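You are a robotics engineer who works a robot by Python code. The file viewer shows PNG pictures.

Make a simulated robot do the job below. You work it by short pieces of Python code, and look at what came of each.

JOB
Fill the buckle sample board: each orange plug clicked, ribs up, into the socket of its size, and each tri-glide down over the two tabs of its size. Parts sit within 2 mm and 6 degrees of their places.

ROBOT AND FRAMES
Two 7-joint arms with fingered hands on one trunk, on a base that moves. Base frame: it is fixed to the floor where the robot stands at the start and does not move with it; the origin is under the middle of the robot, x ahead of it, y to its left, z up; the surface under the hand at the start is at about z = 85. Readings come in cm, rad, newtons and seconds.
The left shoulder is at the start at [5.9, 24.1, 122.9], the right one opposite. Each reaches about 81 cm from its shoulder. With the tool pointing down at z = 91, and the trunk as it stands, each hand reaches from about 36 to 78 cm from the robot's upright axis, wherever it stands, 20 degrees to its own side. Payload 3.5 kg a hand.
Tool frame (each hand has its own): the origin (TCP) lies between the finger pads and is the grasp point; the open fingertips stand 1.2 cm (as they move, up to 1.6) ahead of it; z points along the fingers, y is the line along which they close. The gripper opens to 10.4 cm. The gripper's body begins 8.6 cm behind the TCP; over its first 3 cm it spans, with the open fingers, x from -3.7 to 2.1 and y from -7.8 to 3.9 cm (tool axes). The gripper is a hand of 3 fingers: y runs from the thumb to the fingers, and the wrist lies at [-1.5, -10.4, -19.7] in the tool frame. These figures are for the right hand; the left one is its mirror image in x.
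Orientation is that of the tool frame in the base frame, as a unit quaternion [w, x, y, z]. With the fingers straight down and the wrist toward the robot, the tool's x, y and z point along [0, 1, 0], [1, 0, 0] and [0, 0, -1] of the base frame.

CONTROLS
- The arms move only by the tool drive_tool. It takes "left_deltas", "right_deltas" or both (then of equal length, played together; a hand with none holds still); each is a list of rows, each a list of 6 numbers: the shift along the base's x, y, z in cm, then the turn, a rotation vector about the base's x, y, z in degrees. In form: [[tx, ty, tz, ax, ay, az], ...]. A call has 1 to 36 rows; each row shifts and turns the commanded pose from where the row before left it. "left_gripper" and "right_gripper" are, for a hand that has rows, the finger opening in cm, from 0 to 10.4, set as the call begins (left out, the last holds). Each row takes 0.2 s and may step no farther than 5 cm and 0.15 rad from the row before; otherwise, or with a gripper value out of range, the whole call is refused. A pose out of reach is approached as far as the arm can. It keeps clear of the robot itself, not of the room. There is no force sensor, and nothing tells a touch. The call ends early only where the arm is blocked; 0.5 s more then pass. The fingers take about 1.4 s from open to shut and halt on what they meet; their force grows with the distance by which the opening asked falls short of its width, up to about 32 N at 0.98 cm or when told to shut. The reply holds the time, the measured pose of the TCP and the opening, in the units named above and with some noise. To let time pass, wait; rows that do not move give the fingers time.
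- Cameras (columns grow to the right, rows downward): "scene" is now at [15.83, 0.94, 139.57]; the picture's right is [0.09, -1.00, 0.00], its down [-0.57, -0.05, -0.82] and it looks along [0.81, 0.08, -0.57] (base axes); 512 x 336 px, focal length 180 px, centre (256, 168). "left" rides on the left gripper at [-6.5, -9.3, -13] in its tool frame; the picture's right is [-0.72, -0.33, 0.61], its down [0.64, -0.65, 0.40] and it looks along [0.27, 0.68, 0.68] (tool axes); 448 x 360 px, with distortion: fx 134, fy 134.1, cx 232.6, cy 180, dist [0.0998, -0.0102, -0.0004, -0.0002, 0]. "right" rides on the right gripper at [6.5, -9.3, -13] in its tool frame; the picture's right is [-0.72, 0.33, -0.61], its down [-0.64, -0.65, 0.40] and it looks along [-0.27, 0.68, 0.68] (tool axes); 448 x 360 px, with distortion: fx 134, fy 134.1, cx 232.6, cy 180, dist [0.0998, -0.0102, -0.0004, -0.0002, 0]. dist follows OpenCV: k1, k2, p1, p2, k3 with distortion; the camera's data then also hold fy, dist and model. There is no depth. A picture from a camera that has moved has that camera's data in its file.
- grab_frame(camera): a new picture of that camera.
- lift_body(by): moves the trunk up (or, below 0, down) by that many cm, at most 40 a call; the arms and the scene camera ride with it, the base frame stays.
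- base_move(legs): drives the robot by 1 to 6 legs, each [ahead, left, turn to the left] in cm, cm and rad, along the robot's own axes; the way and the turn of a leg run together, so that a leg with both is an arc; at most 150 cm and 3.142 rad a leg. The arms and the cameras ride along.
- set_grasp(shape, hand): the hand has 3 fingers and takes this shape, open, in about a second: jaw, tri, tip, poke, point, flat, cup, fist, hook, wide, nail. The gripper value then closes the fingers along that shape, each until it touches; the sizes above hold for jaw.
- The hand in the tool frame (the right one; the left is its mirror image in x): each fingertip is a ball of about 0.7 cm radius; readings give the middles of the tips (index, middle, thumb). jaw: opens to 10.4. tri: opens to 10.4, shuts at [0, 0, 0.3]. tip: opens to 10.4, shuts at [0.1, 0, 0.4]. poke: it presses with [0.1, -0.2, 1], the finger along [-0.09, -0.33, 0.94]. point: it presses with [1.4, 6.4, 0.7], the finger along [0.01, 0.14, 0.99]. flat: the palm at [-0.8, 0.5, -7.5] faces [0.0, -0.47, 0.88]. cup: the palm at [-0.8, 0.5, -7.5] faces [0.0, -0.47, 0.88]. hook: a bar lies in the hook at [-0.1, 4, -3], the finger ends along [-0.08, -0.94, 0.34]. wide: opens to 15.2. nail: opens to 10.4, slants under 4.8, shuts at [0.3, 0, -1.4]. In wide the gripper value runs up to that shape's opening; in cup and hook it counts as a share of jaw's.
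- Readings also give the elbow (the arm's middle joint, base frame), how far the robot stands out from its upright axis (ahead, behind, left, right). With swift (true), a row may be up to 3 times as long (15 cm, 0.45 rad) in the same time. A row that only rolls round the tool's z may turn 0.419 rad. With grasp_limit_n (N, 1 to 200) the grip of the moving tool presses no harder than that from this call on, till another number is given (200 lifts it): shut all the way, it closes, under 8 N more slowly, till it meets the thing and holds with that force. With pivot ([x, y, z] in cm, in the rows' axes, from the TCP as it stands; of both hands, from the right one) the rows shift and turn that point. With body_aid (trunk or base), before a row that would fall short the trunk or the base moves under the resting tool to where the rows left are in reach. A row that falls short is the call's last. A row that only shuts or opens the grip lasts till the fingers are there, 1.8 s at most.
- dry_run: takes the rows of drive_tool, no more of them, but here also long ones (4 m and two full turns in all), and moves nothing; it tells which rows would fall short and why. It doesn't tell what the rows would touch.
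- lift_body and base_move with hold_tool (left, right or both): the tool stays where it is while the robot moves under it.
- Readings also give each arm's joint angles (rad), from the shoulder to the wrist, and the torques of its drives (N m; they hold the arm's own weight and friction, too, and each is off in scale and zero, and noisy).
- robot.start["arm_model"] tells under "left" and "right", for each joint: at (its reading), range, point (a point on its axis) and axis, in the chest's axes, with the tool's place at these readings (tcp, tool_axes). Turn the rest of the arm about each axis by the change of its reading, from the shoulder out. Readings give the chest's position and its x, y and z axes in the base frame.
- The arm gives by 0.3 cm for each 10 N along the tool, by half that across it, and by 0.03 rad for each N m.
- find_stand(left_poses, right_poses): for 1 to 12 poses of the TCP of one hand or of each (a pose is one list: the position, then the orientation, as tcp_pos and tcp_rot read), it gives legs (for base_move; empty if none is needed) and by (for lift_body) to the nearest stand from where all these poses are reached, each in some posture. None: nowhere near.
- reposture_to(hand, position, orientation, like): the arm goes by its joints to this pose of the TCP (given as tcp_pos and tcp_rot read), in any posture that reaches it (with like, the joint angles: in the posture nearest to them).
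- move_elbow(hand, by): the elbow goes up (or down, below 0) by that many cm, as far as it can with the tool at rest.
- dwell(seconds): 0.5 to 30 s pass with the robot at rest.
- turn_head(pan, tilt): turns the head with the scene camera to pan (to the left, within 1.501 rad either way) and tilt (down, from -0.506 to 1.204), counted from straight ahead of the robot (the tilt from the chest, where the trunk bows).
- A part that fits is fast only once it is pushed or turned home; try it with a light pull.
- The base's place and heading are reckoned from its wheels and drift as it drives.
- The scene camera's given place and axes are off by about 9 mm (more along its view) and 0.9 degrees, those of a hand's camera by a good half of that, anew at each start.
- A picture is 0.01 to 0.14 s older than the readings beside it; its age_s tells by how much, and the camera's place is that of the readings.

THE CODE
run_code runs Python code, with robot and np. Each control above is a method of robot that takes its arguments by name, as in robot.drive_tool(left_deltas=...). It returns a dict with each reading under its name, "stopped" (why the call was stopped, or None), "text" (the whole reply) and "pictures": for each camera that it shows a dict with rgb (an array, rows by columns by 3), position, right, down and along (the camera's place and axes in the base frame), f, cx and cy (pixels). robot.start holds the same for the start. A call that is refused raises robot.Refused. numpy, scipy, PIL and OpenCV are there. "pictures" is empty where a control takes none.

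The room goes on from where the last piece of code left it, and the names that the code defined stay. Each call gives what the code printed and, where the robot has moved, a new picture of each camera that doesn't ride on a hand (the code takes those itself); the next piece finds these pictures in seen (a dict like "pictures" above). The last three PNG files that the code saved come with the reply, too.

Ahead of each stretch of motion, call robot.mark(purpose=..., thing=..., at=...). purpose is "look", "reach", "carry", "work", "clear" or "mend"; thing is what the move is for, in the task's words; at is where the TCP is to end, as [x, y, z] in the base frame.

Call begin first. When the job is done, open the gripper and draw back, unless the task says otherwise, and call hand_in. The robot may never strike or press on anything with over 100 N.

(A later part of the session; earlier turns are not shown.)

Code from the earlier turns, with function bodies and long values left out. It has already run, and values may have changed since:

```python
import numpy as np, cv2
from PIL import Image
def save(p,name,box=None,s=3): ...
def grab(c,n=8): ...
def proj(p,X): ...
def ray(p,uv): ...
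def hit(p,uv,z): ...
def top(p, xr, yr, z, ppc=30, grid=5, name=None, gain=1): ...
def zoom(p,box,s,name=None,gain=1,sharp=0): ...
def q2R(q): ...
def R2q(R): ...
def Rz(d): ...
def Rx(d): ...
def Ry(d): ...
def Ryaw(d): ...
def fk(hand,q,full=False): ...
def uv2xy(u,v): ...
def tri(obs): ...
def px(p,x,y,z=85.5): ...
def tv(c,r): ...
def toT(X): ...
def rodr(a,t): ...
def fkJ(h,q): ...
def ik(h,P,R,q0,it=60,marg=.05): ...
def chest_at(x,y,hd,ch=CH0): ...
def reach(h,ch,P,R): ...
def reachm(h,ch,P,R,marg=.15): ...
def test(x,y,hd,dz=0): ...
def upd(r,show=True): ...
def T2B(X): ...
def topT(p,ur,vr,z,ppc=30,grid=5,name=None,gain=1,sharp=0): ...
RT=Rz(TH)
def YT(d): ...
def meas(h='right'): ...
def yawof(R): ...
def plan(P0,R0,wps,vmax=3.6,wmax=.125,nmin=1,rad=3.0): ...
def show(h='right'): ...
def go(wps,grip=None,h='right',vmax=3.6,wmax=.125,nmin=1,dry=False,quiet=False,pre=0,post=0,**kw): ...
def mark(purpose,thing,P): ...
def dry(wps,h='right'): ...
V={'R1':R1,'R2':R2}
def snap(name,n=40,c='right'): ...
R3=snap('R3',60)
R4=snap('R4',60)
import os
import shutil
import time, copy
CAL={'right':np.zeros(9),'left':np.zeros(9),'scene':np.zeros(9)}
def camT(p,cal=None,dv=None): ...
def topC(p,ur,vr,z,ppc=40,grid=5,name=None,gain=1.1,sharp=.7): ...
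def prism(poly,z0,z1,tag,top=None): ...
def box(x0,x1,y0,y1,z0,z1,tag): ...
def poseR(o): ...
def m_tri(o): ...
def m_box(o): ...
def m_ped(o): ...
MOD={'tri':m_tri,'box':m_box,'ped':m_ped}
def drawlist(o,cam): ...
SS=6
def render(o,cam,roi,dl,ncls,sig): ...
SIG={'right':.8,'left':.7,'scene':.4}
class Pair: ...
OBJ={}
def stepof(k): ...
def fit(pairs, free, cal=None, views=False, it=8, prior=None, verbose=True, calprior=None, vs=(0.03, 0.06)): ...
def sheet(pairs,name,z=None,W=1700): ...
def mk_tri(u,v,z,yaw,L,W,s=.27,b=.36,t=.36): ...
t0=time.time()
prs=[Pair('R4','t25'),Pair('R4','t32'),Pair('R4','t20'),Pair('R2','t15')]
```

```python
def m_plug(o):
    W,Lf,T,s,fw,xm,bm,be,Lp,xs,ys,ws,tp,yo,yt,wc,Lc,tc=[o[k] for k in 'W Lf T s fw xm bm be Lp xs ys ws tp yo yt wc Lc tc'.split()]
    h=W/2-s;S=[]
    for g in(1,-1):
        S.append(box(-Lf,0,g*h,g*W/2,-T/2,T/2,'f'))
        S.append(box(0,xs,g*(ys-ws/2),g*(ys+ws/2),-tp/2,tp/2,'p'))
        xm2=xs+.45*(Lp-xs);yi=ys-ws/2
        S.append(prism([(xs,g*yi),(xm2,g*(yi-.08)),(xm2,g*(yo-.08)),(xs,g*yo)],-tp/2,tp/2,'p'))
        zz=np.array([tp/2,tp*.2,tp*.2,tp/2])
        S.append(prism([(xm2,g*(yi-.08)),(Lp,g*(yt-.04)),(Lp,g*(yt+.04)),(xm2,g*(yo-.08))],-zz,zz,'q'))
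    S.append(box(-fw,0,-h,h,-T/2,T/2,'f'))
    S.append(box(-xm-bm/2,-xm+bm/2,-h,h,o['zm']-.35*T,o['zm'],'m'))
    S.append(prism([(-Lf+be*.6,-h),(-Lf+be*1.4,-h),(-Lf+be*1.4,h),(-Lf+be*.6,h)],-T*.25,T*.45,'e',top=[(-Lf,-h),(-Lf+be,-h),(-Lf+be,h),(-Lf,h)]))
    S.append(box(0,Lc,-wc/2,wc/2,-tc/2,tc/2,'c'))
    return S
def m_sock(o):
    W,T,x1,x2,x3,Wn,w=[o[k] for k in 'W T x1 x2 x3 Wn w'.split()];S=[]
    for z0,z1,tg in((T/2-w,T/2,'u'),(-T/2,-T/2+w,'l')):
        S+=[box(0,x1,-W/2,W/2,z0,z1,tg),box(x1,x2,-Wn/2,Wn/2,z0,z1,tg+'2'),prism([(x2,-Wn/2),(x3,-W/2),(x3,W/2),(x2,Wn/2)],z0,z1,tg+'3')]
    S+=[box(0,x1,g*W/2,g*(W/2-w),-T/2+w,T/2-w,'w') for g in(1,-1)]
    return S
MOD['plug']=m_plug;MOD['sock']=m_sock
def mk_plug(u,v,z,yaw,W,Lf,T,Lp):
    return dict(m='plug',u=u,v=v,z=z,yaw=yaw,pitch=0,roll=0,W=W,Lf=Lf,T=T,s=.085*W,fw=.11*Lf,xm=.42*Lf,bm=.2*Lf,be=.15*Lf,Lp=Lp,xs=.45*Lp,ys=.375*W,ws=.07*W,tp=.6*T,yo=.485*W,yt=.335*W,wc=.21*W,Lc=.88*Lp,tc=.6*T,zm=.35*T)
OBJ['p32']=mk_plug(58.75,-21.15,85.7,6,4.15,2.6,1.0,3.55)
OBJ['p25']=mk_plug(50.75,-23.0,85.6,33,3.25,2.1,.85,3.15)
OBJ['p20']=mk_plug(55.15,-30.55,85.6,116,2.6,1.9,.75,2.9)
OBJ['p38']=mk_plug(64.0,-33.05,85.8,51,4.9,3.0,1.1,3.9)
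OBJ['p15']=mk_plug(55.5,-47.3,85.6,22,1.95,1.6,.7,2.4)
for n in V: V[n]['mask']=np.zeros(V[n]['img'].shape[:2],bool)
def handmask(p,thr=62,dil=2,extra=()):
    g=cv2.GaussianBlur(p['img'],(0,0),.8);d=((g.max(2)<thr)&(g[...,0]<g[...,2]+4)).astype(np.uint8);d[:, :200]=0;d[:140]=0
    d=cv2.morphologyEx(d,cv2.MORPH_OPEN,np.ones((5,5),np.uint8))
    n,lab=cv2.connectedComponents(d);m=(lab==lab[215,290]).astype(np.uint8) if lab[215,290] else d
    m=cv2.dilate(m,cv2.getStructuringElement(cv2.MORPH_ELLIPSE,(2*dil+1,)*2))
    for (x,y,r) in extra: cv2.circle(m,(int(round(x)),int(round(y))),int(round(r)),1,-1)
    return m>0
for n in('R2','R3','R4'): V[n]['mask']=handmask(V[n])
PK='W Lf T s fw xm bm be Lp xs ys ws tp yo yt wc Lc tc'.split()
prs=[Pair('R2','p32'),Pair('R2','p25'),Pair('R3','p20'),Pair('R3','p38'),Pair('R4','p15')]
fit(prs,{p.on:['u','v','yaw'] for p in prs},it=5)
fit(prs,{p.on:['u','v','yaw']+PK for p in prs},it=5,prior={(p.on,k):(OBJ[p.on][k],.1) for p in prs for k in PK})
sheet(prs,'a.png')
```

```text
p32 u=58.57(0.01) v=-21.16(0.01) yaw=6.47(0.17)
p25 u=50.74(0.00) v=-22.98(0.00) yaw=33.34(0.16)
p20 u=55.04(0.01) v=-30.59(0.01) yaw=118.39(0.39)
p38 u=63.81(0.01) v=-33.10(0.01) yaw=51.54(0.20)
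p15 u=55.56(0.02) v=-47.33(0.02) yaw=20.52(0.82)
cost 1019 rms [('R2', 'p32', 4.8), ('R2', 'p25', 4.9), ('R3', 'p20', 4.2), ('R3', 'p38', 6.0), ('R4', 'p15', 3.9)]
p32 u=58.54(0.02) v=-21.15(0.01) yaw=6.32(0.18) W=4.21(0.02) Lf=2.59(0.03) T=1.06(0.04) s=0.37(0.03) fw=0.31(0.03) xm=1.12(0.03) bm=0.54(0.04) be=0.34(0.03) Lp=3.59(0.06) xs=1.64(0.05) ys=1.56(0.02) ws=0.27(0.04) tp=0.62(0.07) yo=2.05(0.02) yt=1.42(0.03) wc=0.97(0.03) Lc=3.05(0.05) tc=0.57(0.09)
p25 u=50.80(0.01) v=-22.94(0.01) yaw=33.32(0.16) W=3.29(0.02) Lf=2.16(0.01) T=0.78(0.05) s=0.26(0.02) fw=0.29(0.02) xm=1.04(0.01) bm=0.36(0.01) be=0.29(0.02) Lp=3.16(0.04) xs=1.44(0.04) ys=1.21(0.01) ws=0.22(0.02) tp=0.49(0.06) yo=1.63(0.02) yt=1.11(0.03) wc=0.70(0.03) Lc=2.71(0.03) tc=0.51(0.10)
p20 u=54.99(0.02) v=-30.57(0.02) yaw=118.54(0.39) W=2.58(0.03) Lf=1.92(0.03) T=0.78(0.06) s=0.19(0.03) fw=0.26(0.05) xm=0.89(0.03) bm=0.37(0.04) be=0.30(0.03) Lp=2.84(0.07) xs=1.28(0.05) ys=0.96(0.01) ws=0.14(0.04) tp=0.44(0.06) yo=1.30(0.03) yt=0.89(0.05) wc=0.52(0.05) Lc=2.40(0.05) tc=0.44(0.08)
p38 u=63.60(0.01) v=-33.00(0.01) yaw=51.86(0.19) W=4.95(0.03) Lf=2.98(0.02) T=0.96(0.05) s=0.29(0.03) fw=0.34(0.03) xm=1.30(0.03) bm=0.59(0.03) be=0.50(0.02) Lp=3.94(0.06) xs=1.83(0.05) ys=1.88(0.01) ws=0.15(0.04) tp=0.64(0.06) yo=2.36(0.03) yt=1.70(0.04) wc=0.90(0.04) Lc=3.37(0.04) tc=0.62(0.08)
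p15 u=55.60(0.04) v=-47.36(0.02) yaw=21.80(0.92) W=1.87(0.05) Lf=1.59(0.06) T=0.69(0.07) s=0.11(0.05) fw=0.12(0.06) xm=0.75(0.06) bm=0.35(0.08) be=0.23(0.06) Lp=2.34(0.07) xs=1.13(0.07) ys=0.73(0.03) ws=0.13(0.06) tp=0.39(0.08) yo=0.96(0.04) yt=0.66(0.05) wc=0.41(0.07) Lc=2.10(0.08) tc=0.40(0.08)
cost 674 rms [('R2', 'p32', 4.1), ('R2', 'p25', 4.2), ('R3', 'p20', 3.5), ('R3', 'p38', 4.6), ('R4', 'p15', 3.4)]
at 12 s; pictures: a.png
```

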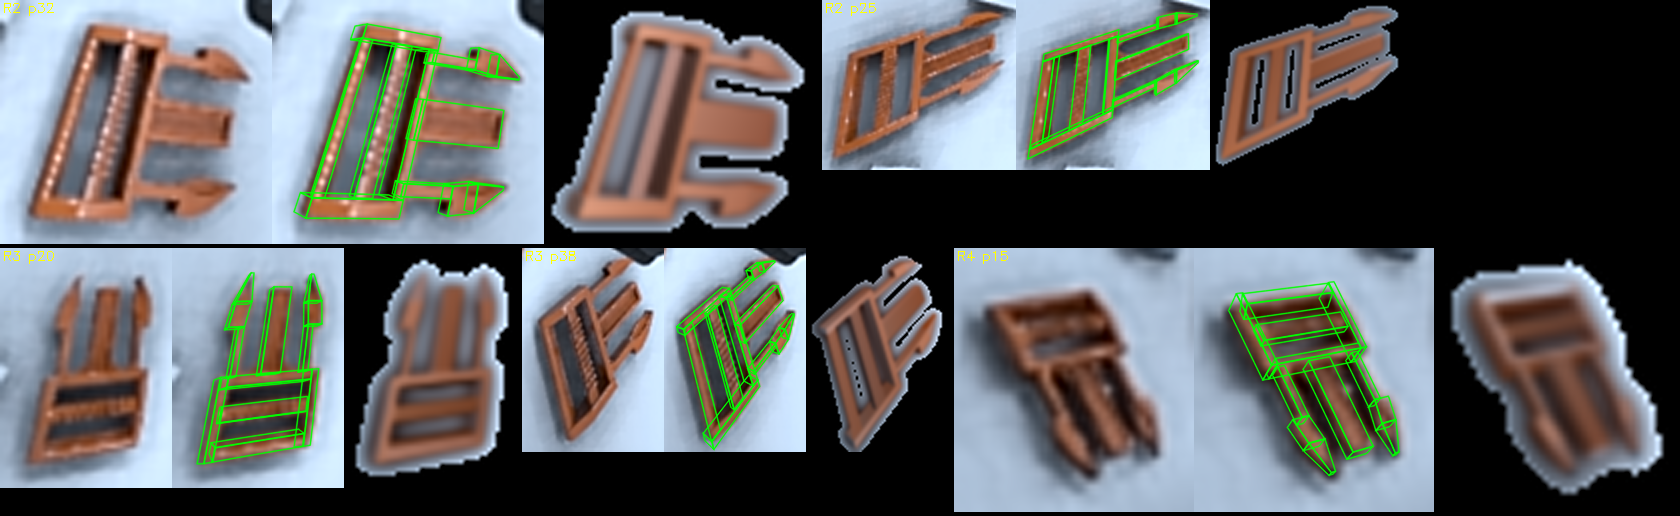

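```python
V['R1']['mask']=handmask(V['R1'])
OBJ['t38']=mk_tri(51.85,-38.9,86.1,0,4.55,2.95,.25,.42,.36)
for k,(v,W) in {'r32':(-19.5,2.65),'r15':(-26.1,1.65),'r20':(-31.7,2.0),'r25':(-45.3,2.25)}.items():
    OBJ[k]=dict(m='box',u=52.1,v=v,z=85.9,yaw=0,W=W,L=.8,h=.65,orange=False)
SZ=[38,32,25,20,15]
for k,v,L,W in zip(SZ,[-.95,6.85,14.5,22.2,29.7],[3.9,3.3,2.65,2.15,1.6],[2.95,2.65,2.3,2.0,1.7]):
    OBJ['b%d'%k]=dict(m='ped',u=48.35,v=v,z=86.7,yaw=0,L=L,W=W,h=.6,tl=L*.92,tw=W*.14,th=.5,sp=W*.43,orange=False)
for k,v,u,W,T in zip(SZ,[-1.2,6.75,14.6,22.5,30.3],[58.9,59.4,60.0,60.5,61.0],[5.2,4.45,3.55,2.9,2.3],[1.2,1.1,.95,.85,.75]):
    Ls=63.8-u
    OBJ['s%d'%k]=dict(m='sock',u=u,v=v,z=87.3,yaw=0,W=W,T=T,x1=.38*Ls,x2=.75*Ls,x3=.95*Ls,Wn=.76*W,w=.18)
def search(vn,on,rng=1.2,st=.15,keys=('u','v'),ref=('u','v')):
    o=dict(OBJ[on]);cam=camT(V[vn]);pr=Pair(vn,'tmp',pad=int(rng*6)+4);pr.setup(o,cam);pr.W[:]=1;best=(1e18,0,0)
    for a in np.arange(-rng,rng+.01,st):
        for b in np.arange(-rng,rng+.01,st):
            q=dict(o);q[keys[0]]+=a;q[keys[1]]+=b;r=pr.res(q,cam);best=min(best,(r@r,a,b))
    o[keys[0]]+=best[1];o[keys[1]]+=best[2];OBJ['tmp']=o
    fit([Pair(vn,'tmp')],{'tmp':list(ref)},it=4,verbose=False)
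    return dict(OBJ['tmp'])
obs={'p32':['R2','R3'],'p25':['R2','R3'],'p38':['R3'],'t38':['R3','R4'],'t15':['R2'],'r32':['R2','R3'],'r15':['R2','R3'],'r20':['R3'],'b38':['R1','R2','R3'],'b32':['R1','R2'],'b25':['R1','R2'],'s38':['R1','R2','R3'],'s32':['R1','R2'],'s25':['R1','R2']}
loc={};prs=[];t0=time.time()
for on,vs_ in obs.items():
    for vn in vs_:
        if len(vs_)<2: continue
        o=search(vn,on,1.2,.2);loc[(on,vn)]=o;OBJ[on+vn]=o;prs.append(Pair(vn,on+vn));print(on,vn,'%.2f %.2f %.2f'%(o['u'],o['v'],o['z']))
print(time.time()-t0);sheet(prs,'a.png',z=4)
```

```text
p32 R2 58.54 -21.15 85.70
p32 R3 58.50 -20.90 85.70
p25 R2 50.80 -22.94 85.60
p25 R3 50.65 -22.61 85.60
t38 R3 51.82 -38.74 86.10
t38 R4 51.07 -37.83 86.10
r32 R2 52.09 -20.37 85.90
r32 R3 51.92 -20.12 85.90
r15 R2 52.08 -26.05 85.90
r15 R3 51.83 -25.47 85.90
b38 R1 48.30 -0.78 86.70
b38 R2 48.32 0.48 86.70
b38 R3 48.15 0.42 86.70
b32 R1 48.38 6.83 86.70
b32 R2 48.31 8.25 86.70
b25 R1 48.34 14.45 86.70
b25 R2 48.32 15.97 86.70
s38 R1 58.97 -1.02 87.30
s38 R2 59.68 0.25 87.30
s38 R3 59.40 0.28 87.30
s32 R1 59.47 6.79 87.30
s32 R2 59.77 8.20 87.30
s25 R1 60.07 14.57 87.30
s25 R2 59.84 13.38 87.30
10.825885534286499
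at 12 s; pictures: a.png
```

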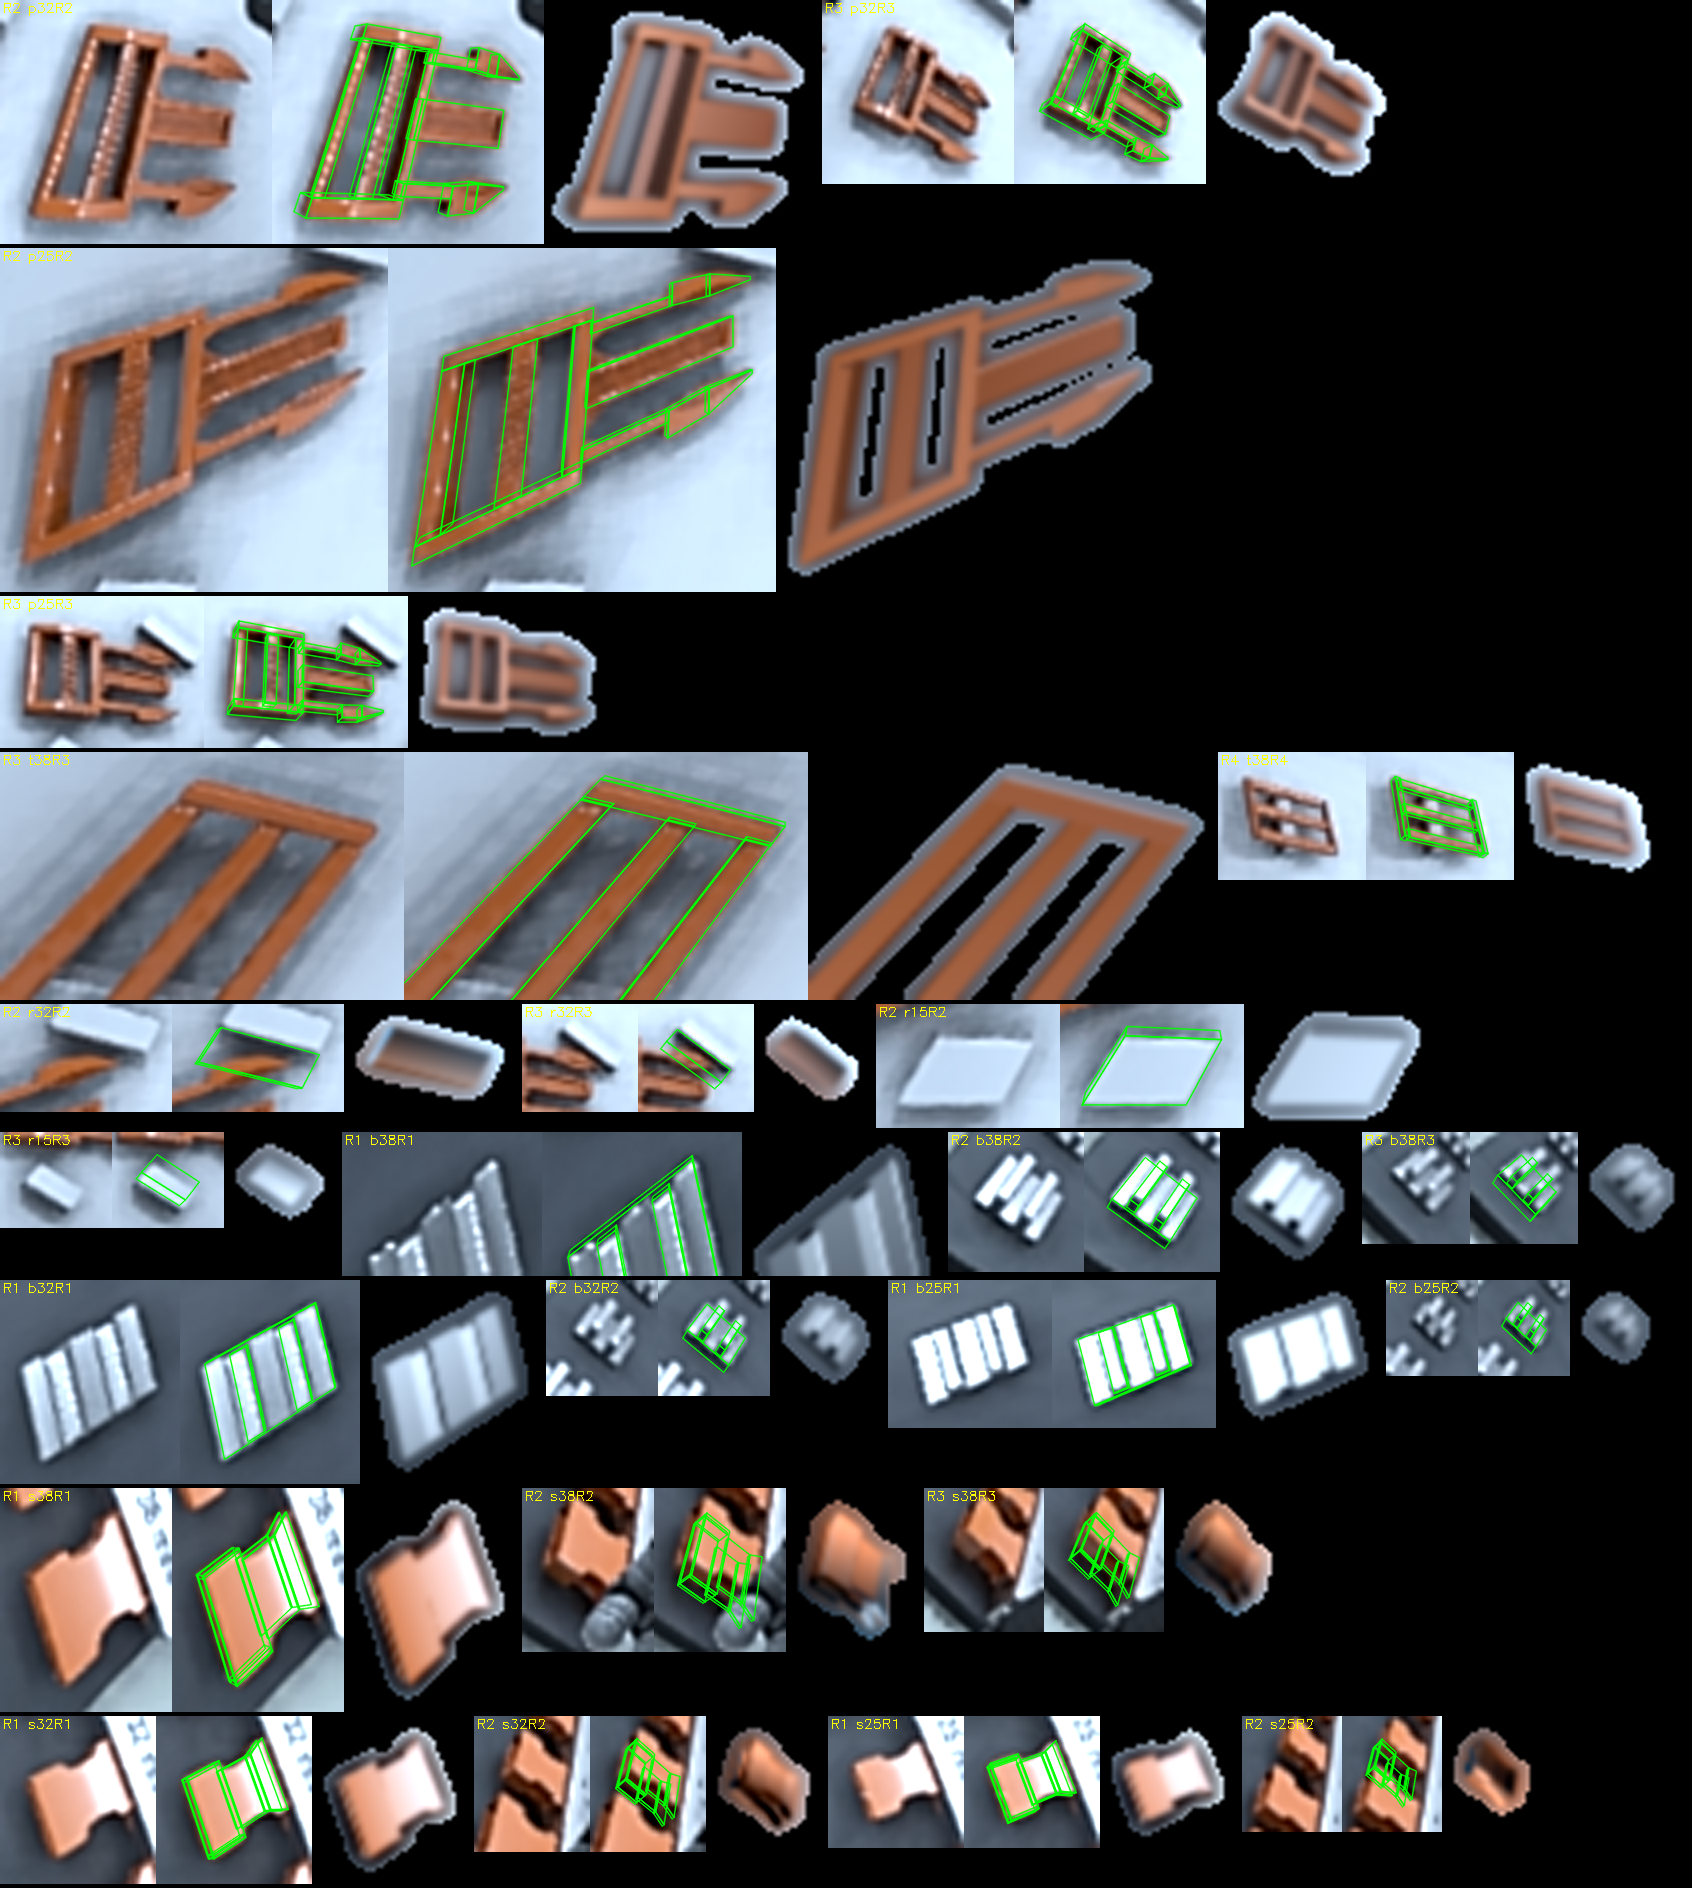

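```python
def triloc(on,vs_):
    return tri([(camT(V[vn]),proj(camT(V[vn]),[loc[(on,vn)][k] for k in 'uvz'])) for vn in vs_])
for on in ['p32','p25','t38','b38','b32','b25']:
    X,r=triloc(on,obs[on][:2]);print(on,np.round(X,2),r)
    for k,x in zip('uvz',X): OBJ[on][k]=float(x)
for k in SZ:
    o=OBJ['s%d'%k];c=camT(V['R1']);uv=proj(c,[o['u']+.06,o['v'],o['z']]);X=hit(c,uv,88.5)
    o['u'],o['v'],o['z']=X
for k in (20,15):
    o=OBJ['b%d'%k];uv=proj(c,[o['u'],o['v'],o['z']]);o['u'],o['v'],o['z']=hit(c,uv,OBJ['b25']['z'])
for on in list(OBJ):
    if 'R' in on: del OBJ[on]
def tipmask(p,r=1.0):
    st=p['st'];cam=camT(p);P=toT(np.array(st['right_tcp_pos']));R=RT.T@q2R(st['right_tcp_rot']);ex=[]
    for t in st['right_fingertips']:
        X=P+R@np.array(t);uv=proj(cam,X);ex.append((uv[0],uv[1],r*134/((X-cam['position'])@cam['along'])))
    return ex
for n in('R2','R3','R4'): V[n]['mask']=handmask(V[n],extra=tipmask(V[n]))
BK='L W h tl tw th sp'.split();SK='W T x1 x2 x3 Wn'.split()
prs=[Pair(vn,on) for on in ['b38','b32','b25','s38','s32'] for vn in('R1','R2')]+[Pair('R3','b38'),Pair('R3','s38')]
free={on:['u','v','z']+(BK if on[0]=='b' else SK) for on in ['b38','b32','b25','s38','s32']}
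fit(prs,{k:['u','v','z'] for k in free},it=6)
fit(prs,free,it=6,prior={(on,k):(OBJ[on][k],.15) for on in free for k in free[on][3:]})
sheet(prs,'a.png',z=5)
```

```text
p32 [ 58.36 -21.16  86.08] [[-0.0, -0.0], [0.0, 0.0]]
p25 [ 50.71 -22.93  86.14] [[-0.6, 0.0], [0.3, 0.1]]
t38 [ 51.78 -38.54  86.92] [[-0.6, 0.3], [0.1, 0.1]]
b38 [48.36 -0.53 87.56] [[0.0, -0.0], [-0.0, -0.0]]
b32 [48.39  6.9  87.54] [[-0.5, 0.3], [0.2, 0.2]]
b25 [48.38 14.35 87.51] [[-0.2, 0.1], [0.1, 0.1]]
b38 u=48.35(0.01) v=-0.55(0.02) z=87.72(0.03)
b32 u=48.44(0.01) v=6.93(0.01) z=87.65(0.03)
b25 u=48.40(0.01) v=14.37(0.01) z=87.53(0.03)
s38 u=58.58(0.02) v=-0.52(0.02) z=88.77(0.03)
s32 u=59.08(0.03) v=6.95(0.03) z=88.64(0.05)
cost 564 rms [('R1', 'b38', 6.2), ('R2', 'b38', 6.8), ('R1', 'b32', 6.6), ('R2', 'b32', 6.0), ('R1', 'b25', 7.0), ('R2', 'b25', 5.5), ('R1', 's38', 4.7), ('R2', 's38', 4.9), ('R1', 's32', 4.8), ('R2', 's32', 5.5), ('R3', 'b38', 5.6), ('R3', 's38', 5.2)]
b38 u=48.36(0.01) v=-0.56(0.02) z=87.70(0.03) L=3.94(0.04) W=2.90(0.02) h=0.64(0.09) tl=3.73(0.03) tw=0.38(0.02) th=0.77(0.04) sp=1.25(0.02)
b32 u=48.44(0.01) v=6.89(0.01) z=87.66(0.03) L=3.26(0.03) W=2.72(0.02) h=0.59(0.12) tl=3.05(0.05) tw=0.39(0.02) th=0.65(0.05) sp=1.10(0.02)
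b25 u=48.38(0.01) v=14.37(0.02) z=87.50(0.04) L=2.57(0.02) W=2.29(0.02) h=0.52(0.10) tl=2.40(0.03) tw=0.40(0.02) th=0.73(0.05) sp=0.97(0.01)
s38 u=58.60(0.03) v=-0.53(0.03) z=88.79(0.04) W=5.04(0.04) T=1.30(0.05) x1=1.80(0.05) x2=3.79(0.06) x3=4.48(0.06) Wn=3.84(0.08)
s32 u=59.11(0.04) v=6.92(0.03) z=88.74(0.05) W=4.26(0.06) T=1.15(0.07) x1=1.65(0.07) x2=3.51(0.08) x3=4.05(0.07) Wn=3.20(0.08)
cost 484 rms [('R1', 'b38', 6.0), ('R2', 'b38', 6.1), ('R1', 'b32', 6.0), ('R2', 'b32', 5.5), ('R1', 'b25', 6.2), ('R2', 'b25', 4.6), ('R1', 's38', 4.5), ('R2', 's38', 4.8), ('R1', 's32', 4.4), ('R2', 's32', 5.2), ('R3', 'b38', 5.7), ('R3', 's38', 4.9)]
at 12 s; pictures: a.png
```

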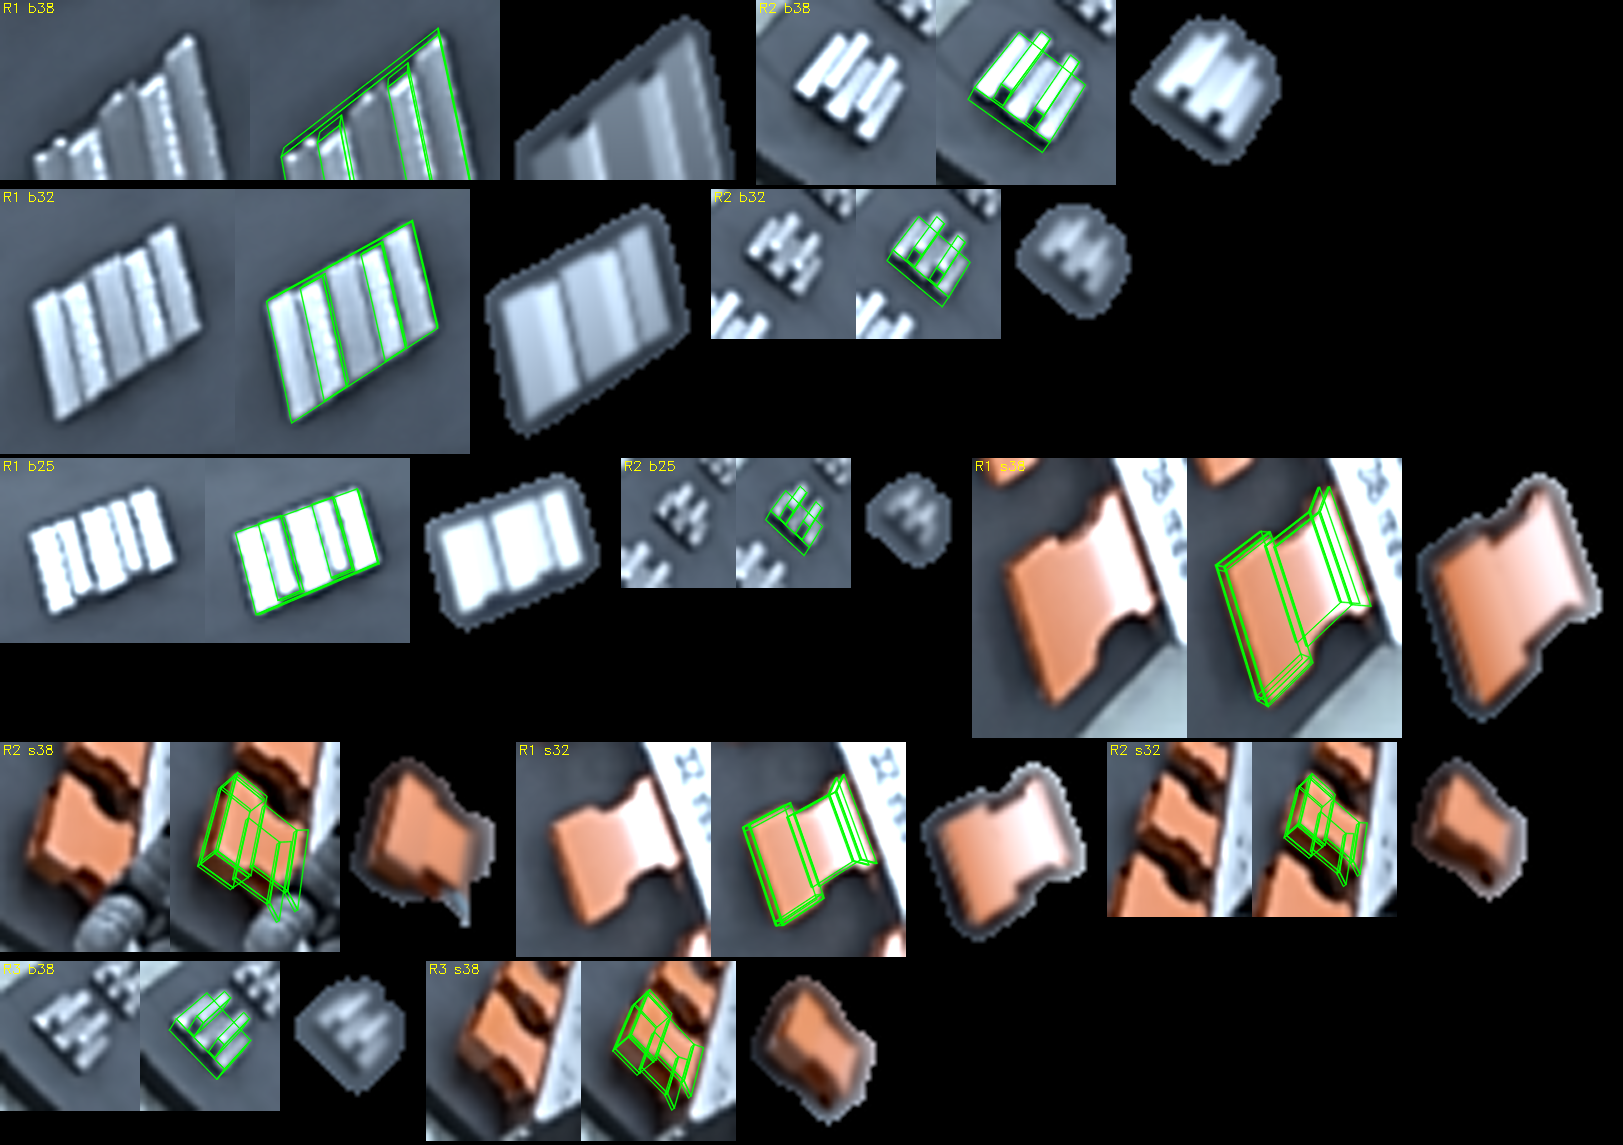

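```python
def rez(on,vn,z):
    o=OBJ[on];c=camT(V[vn]);P=np.array([o[k] for k in 'uvz']);X=hit(c,proj(c,P),z);s=np.linalg.norm(X-c['position'])/np.linalg.norm(P-c['position'])
    o['u'],o['v'],o['z']=[float(x) for x in X]
    for k in o:
        if k not in('m','u','v','z','yaw','pitch','roll','orange','lw'): o[k]*=s
for on in('p32','p25'):
    for k in PK: OBJ[on][k]*=.978
rez('p38','R3',86.15);rez('p20','R3',86.0);rez('p15','R4',85.95)
for on in('t32','t25','t20'): rez(on,'R4',85.8)
rez('t15','R2',85.75)
for k in 'L W s b c'.split(): OBJ['t38'][k]*=.96
TK='L W s b c t tb'.split()
prs=[Pair(vn,on) for on in ['b38','b32','b25','s38','s32'] for vn in('R1','R2')]+[Pair('R3','b38'),Pair('R3','s38')]
prs+=[Pair(vn,on) for on,vs_ in {'p32':['R2','R3'],'p25':['R2','R3'],'t38':['R3','R4'],'p38':['R3','R4'],'t15':['R2','R3']}.items() for vn in vs_]
free={on:['u','v','z','yaw'] for on in ['b38','b32','b25','s38','s32','p32','p25','t38','p38','t15']}
t0=time.time()
fit(prs,free,it=4,verbose=False)
for on in free: free[on]=free[on]+{'b':BK,'s':SK,'p':PK,'t':TK}[on[0]]
pri={(on,k):(OBJ[on][k],.1) for on in free for k in free[on][4:]}
fit(prs,free,cal='right',views=True,it=6,prior=pri);print(time.time()-t0)
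sheet(prs[12:],'a.png',z=4)
```

```text
b38 u=48.32(0.02) v=-0.55(0.02) z=87.63(0.04) yaw=0.55(0.35) L=3.91(0.03) W=2.89(0.02) h=0.64(0.06) tl=3.75(0.04) tw=0.37(0.02) th=0.81(0.04) sp=1.24(0.02)
b32 u=48.38(0.02) v=6.91(0.02) z=87.55(0.04) yaw=0.45(0.27) L=3.26(0.04) W=2.73(0.02) h=0.58(0.09) tl=3.03(0.05) tw=0.39(0.02) th=0.72(0.05) sp=1.10(0.01)
b25 u=48.32(0.02) v=14.38(0.03) z=87.48(0.04) yaw=0.43(0.37) L=2.56(0.03) W=2.29(0.02) h=0.50(0.09) tl=2.37(0.03) tw=0.40(0.02) th=0.81(0.05) sp=0.96(0.02)
s38 u=58.59(0.04) v=-0.56(0.03) z=88.76(0.04) yaw=0.36(0.48) W=4.99(0.05) T=1.33(0.05) x1=1.72(0.04) x2=3.88(0.06) x3=4.41(0.06) Wn=3.76(0.07)
s32 u=59.08(0.05) v=6.91(0.04) z=88.75(0.06) yaw=-0.47(0.78) W=4.20(0.06) T=1.21(0.06) x1=1.58(0.06) x2=3.55(0.07) x3=4.00(0.07) Wn=3.17(0.08)
p32 u=58.32(0.02) v=-21.20(0.02) z=86.04(0.03) yaw=6.27(0.17) W=4.13(0.02) Lf=2.54(0.03) T=1.09(0.04) s=0.37(0.02) fw=0.33(0.03) xm=1.10(0.03) bm=0.54(0.04) be=0.34(0.03) Lp=3.53(0.05) xs=1.64(0.05) ys=1.51(0.02) ws=0.29(0.03) tp=0.61(0.06) yo=2.01(0.02) yt=1.39(0.03) wc=0.97(0.03) Lc=2.96(0.04) tc=0.55(0.07)
p25 u=50.71(0.01) v=-22.94(0.01) z=86.05(0.03) yaw=33.16(0.14) W=3.20(0.02) Lf=2.13(0.01) T=0.78(0.04) s=0.25(0.02) fw=0.28(0.02) xm=1.03(0.01) bm=0.36(0.02) be=0.29(0.01) Lp=3.07(0.04) xs=1.42(0.03) ys=1.19(0.01) ws=0.23(0.02) tp=0.43(0.05) yo=1.60(0.02) yt=1.09(0.03) wc=0.69(0.03) Lc=2.63(0.03) tc=0.49(0.07)
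t38 u=51.75(0.02) v=-38.45(0.02) z=86.83(0.05) yaw=-0.12(0.21) L=4.26(0.03) W=2.79(0.02) s=0.26(0.01) b=0.39(0.01) c=0.40(0.01) t=0.33(0.06) tb=0.26(0.04)
p38 u=63.28(0.03) v=-32.97(0.02) z=86.12(0.04) yaw=51.45(0.20) W=4.98(0.03) Lf=2.91(0.02) T=0.91(0.05) s=0.42(0.02) fw=0.33(0.03) xm=1.28(0.02) bm=0.58(0.04) be=0.48(0.02) Lp=3.89(0.05) xs=1.78(0.05) ys=1.82(0.01) ws=0.24(0.04) tp=0.60(0.05) yo=2.37(0.02) yt=1.67(0.04) wc=0.96(0.05) Lc=3.30(0.05) tc=0.61(0.07)
t15 u=66.34(0.09) v=-22.53(0.03) z=85.78(0.09) yaw=11.48(1.58) L=2.09(0.05) W=1.51(0.05) s=0.25(0.05) b=0.19(0.05) c=0.33(0.08) t=0.25(0.08) tb=0.15(0.06)
cal [-0.023 -0.027  0.013  0.014 -0.044  0.056 -0.099 -0.358 -0.176] [0.02 0.02 0.02 0.05 0.05 0.04 0.13 0.14 0.1 ]
R1 [-0.01 -0.    0.   -0.01 -0.02 -0.02]; R2 [-0.01 -0.01 -0.03 -0.01  0.    0.01]; R3 [ 0.01  0.    0.03  0.03 -0.02  0.01]; R4 [ 0.01  0.01 -0.   -0.01  0.04 -0.  ]; cost 1301 rms 
15.123647451400757
at 12 s; pictures: a.png
```

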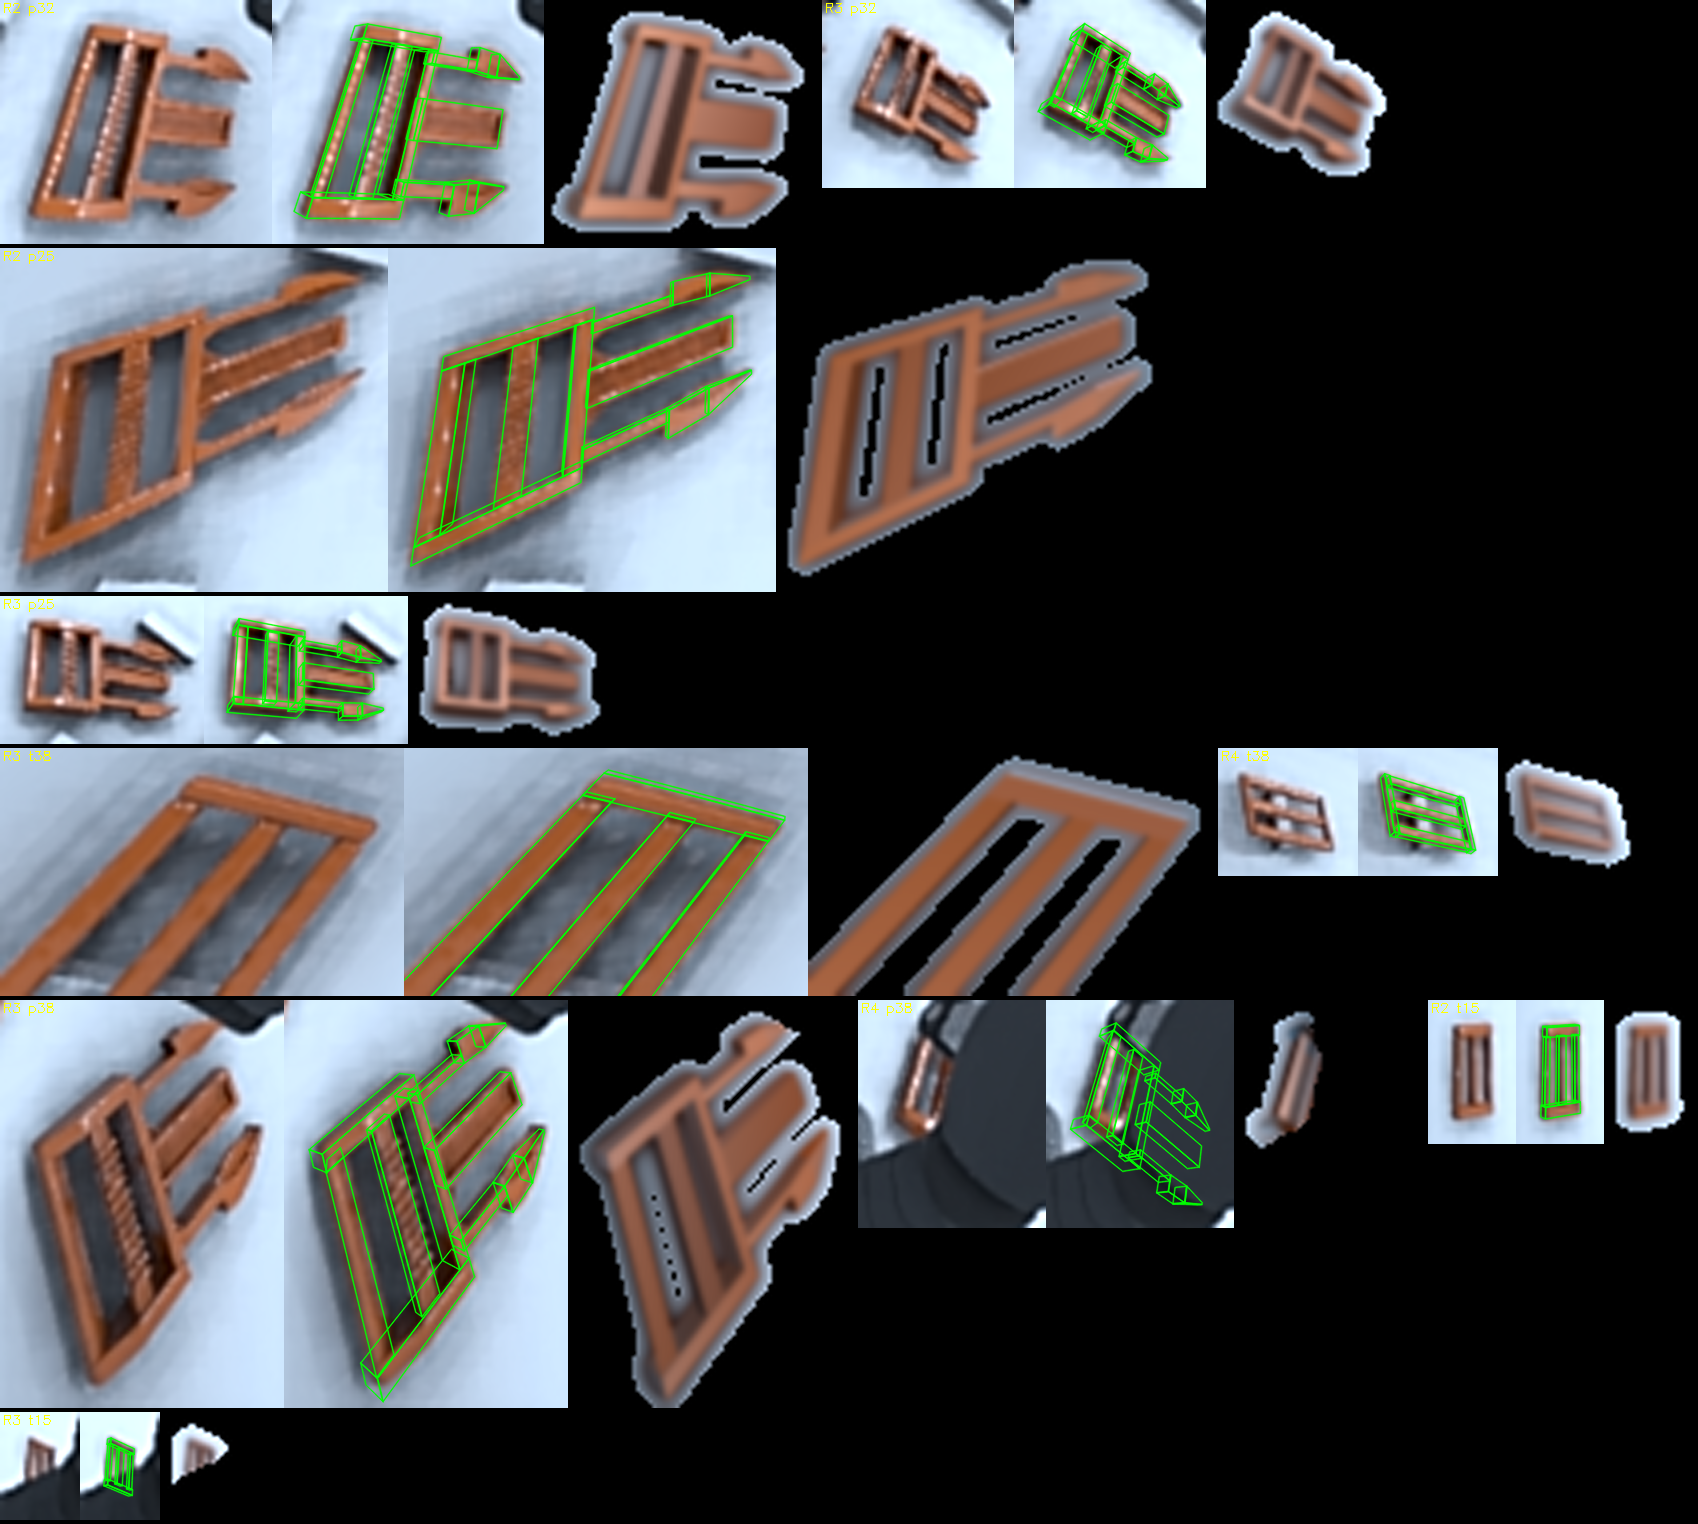

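```python
SS=2
_G={}
def grid_for(cam,roi):
    key=(roi,round(cam['cx'],4),round(cam['cy'],4),round(cam['f'],4))
    if key not in _G:
        if len(_G)>400: _G.clear()
        x0,y0,x1,y1=roi
        xs=x0-.5+(np.arange((x1-x0)*SS)+.5)/SS;ys=y0-.5+(np.arange((y1-y0)*SS)+.5)/SS
        x=np.repeat(((xs-cam['cx'])/cam['f'])[None],len(ys),0);y=np.repeat(((ys-cam['cy'])/cam['fy'])[:,None],len(xs),1)
        if 'dist' in cam:
            k1,k2,p1,p2,k3=cam['dist'];xa,ya=x.copy(),y.copy()
            for i in range(12):
                r2=x*x+y*y;g=1+k1*r2+k2*r2*r2
                x,y=(xa-2*p1*x*y-p2*(r2+2*x*x))/g,(ya-p1*(r2+2*y*y)-2*p2*x*y)/g
        _G[key]=np.stack([x,y,np.ones_like(x)],-1).astype(np.float32)
    return _G[key]
def render(o,cam,roi,dl,ncls,sig):
    S=MOD[o['m']](o);R=poseR(o);T=np.array([o['u'],o['v'],o['z']]);G=grid_for(cam,roi);Hh,Ww=G.shape[:2]
    Rc=np.array([cam['right'],cam['down'],cam['along']]);x0,y0,x1,y1=roi
    Lr=np.zeros((ncls,Hh,Ww),np.float32);acc=np.zeros((Hh,Ww),np.float32)
    sc=np.hypot(*(G[Hh//2,Ww//2,:2]-G[Hh//2-1,Ww//2-1,:2]))/2**.5
    off=np.cumsum([0]+[len(s[0]) for s in S]);VV=np.vstack([s[0] for s in S])@R.T+T
    UV=(proj(cam,VV)-[x0,y0]+.5)*SS;VC=(VV-cam['position'])@Rc.T
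    faces=[np.array(S[i][1][fi])+off[i] for i,fi,c in dl]
    A=np.concatenate(faces);B=np.concatenate([np.r_[f[1:],f[:1]] for f in faces])
    N=-np.cross(VC[A],VC[B]);N=(N/(np.hypot(N[:,0],N[:,1])[:,None]*sc+1e-12)).astype(np.float32)
    st=np.cumsum([0]+[len(f) for f in faces])
    for k in range(len(dl)-1,-1,-1):
        uv=UV[faces[k]];a0,b0=np.maximum(uv.min(0).astype(int)-3,0);a1,b1=uv.max(0).astype(int)+4
        if a1<=a0 or b1<=b0 or a0>=Ww or b0>=Hh: continue
        d=G[b0:b1,a0:a1]@N[st[k]:st[k+1]].T
        cov=np.clip(1-np.clip(.5-d,0,1).sum(2),0,1);ac=acc[b0:b1,a0:a1]
        cov=np.minimum(cov,1-ac);ac+=cov;Lr[dl[k][2]-1,b0:b1,a0:a1]+=cov
    return np.array([cv2.GaussianBlur(cv2.resize(m,(x1-x0,y1-y0),interpolation=cv2.INTER_AREA),(0,0),sig,borderType=cv2.BORDER_REPLICATE) for m in Lr])
def m_plug(o):
    W,Lf,T,s,fw,xm,bm,be,Lp,xs,ys,ws,tp,yo,yt,wc,Lc,tc=[o[k] for k in PK]
    h=W/2-s;S=[];xk=-xm;Tr=o.get('Tr',.6*T)
    for g in(1,-1):
        S.append(box(xk,0,g*h,g*W/2,-T/2,T/2,'f'))
        S.append(prism([(-Lf,g*h),(xk,g*h),(xk,g*W/2),(-Lf,g*W/2)],[o.get('zr',0)-Tr/2,-T/2,-T/2,o.get('zr',0)-Tr/2],[o.get('zr',0)+Tr/2,T/2,T/2,o.get('zr',0)+Tr/2],'g'))
        S.append(box(0,xs,g*(ys-ws/2),g*(ys+ws/2),-tp/2,tp/2,'p'))
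        xm2=xs+.45*(Lp-xs);yi=ys-ws/2
        S.append(prism([(xs,g*yi),(xm2,g*(yi-.08)),(xm2,g*(yo-.08)),(xs,g*yo)],-tp/2,tp/2,'p'))
        zz=np.array([tp/2,tp*.2,tp*.2,tp/2])
        S.append(prism([(xm2,g*(yi-.08)),(Lp,g*(yt-.04)),(Lp,g*(yt+.04)),(xm2,g*(yo-.08))],-zz,zz,'q'))
    S.append(box(-fw,0,-h,h,-T/2,T/2,'f'))
    S.append(box(-xm-bm/2,-xm+bm/2,-h,h,o['zm']-.35*T,o['zm'],'m'))
    S.append(prism([(-Lf+be*.6,-h),(-Lf+be*1.4,-h),(-Lf+be*1.4,h),(-Lf+be*.6,h)],o.get('zr',0)-Tr/2,o.get('zr',0)+Tr/2,'e',top=[(-Lf,-h),(-Lf+be,-h),(-Lf+be,h),(-Lf,h)]))
    S.append(box(0,Lc,-wc/2,wc/2,-tc/2,tc/2,'c'))
    return S
MOD['plug']=m_plug
for k in SZ: o=OBJ['p%d'%k];o['Tr']=.7*o['T'];o['zr']=0.
PK2=PK+['Tr','zr','zm']
for on in('p32','p25','p38'): free[on]=['u','v','z','yaw','pitch']+PK2
def stepof(k): return .5 if k in('yaw','pitch','roll') else .015
pri={(on,k):(OBJ[on][k],.1) for on in free for k in free[on][4:] if k!='pitch'}
t0=time.time()
fit(prs,free,cal='right',views=True,it=6,prior=pri);print(time.time()-t0)
sheet(prs[12:],'a.png',z=4)
```

```text
b38 u=48.29(0.03) v=-0.52(0.05) z=87.64(0.06) yaw=0.54(0.35) L=3.87(0.05) W=2.95(0.03) h=0.64(0.08) tl=3.73(0.06) tw=0.36(0.02) th=0.85(0.04) sp=1.25(0.02)
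b32 u=48.33(0.03) v=6.93(0.05) z=87.59(0.07) yaw=0.27(0.29) L=3.25(0.03) W=2.73(0.02) h=0.58(0.09) tl=3.02(0.06) tw=0.41(0.02) th=0.75(0.06) sp=1.09(0.02)
b25 u=48.30(0.04) v=14.45(0.05) z=87.45(0.10) yaw=0.29(0.34) L=2.56(0.03) W=2.30(0.02) h=0.49(0.09) tl=2.39(0.05) tw=0.42(0.02) th=0.87(0.07) sp=0.97(0.02)
s38 u=58.56(0.05) v=-0.58(0.05) z=88.79(0.06) yaw=0.22(0.54) W=4.94(0.06) T=1.36(0.07) x1=1.70(0.05) x2=3.93(0.06) x3=4.40(0.06) Wn=3.72(0.07)
s32 u=59.03(0.06) v=6.92(0.06) z=88.78(0.09) yaw=-0.70(0.78) W=4.17(0.06) T=1.23(0.08) x1=1.57(0.06) x2=3.59(0.08) x3=4.00(0.07) Wn=3.12(0.08)
p32 u=58.28(0.04) v=-21.18(0.03) z=86.13(0.07) yaw=6.15(0.17) pitch=1.33(1.04) W=4.15(0.02) Lf=2.57(0.04) T=1.05(0.08) s=0.36(0.03) fw=0.33(0.03) xm=1.12(0.05) bm=0.54(0.04) be=0.40(0.04) Lp=3.58(0.06) xs=1.64(0.06) ys=1.52(0.01) ws=0.29(0.03) tp=0.64(0.07) yo=2.02(0.02) yt=1.39(0.03) wc=0.98(0.03) Lc=3.00(0.05) tc=0.55(0.08) Tr=0.83(0.07) zr=-0.05(0.08) zm=0.36(0.08)
p25 u=50.67(0.03) v=-22.91(0.03) z=86.16(0.07) yaw=33.19(0.15) pitch=1.00(0.86) W=3.22(0.02) Lf=2.14(0.02) T=0.82(0.08) s=0.26(0.02) fw=0.29(0.02) xm=1.03(0.01) bm=0.35(0.02) be=0.30(0.01) Lp=3.06(0.05) xs=1.42(0.03) ys=1.18(0.01) ws=0.22(0.02) tp=0.43(0.08) yo=1.61(0.02) yt=1.08(0.03) wc=0.69(0.03) Lc=2.64(0.03) tc=0.46(0.08) Tr=0.46(0.08) zr=-0.09(0.06) zm=0.34(0.08)
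t38 u=51.71(0.03) v=-38.47(0.04) z=86.84(0.07) yaw=-0.29(0.18) L=4.27(0.05) W=2.80(0.02) s=0.26(0.01) b=0.39(0.01) c=0.39(0.01) t=0.26(0.07) tb=0.38(0.07)
p38 u=63.23(0.05) v=-33.00(0.03) z=86.25(0.08) yaw=51.17(0.23) pitch=1.45(0.75) W=5.02(0.03) Lf=2.87(0.03) T=0.95(0.07) s=0.46(0.02) fw=0.35(0.03) xm=1.30(0.04) bm=0.57(0.04) be=0.52(0.02) Lp=3.94(0.06) xs=1.81(0.06) ys=1.82(0.01) ws=0.29(0.03) tp=0.60(0.06) yo=2.40(0.03) yt=1.69(0.04) wc=1.03(0.05) Lc=3.35(0.05) tc=0.60(0.07) Tr=0.61(0.08) zr=-0.14(0.07) zm=0.40(0.07)
t15 u=66.34(0.20) v=-22.53(0.04) z=85.78(0.23) yaw=11.49(1.55) L=2.10(0.05) W=1.51(0.05) s=0.26(0.05) b=0.19(0.05) c=0.32(0.08) t=0.26(0.08) tb=0.16(0.07)
cal [ 0.053 -0.129 -0.039 -0.095 -0.032  0.108  0.344 -0.468 -0.188] [0.04 0.05 0.04 0.07 0.06 0.08 0.2  0.25 0.21]
R1 [ 0.   -0.    0.02 -0.03 -0.02 -0.  ]; R2 [-0.02 -0.   -0.02  0.01 -0.   -0.  ]; R3 [ 0.01 -0.   -0.    0.03  0.01  0.  ]; R4 [ 0.01  0.01  0.   -0.01  0.02  0.  ]; cost 1242 rms 
19.443687915802002
at 12 s; pictures: a.png
```

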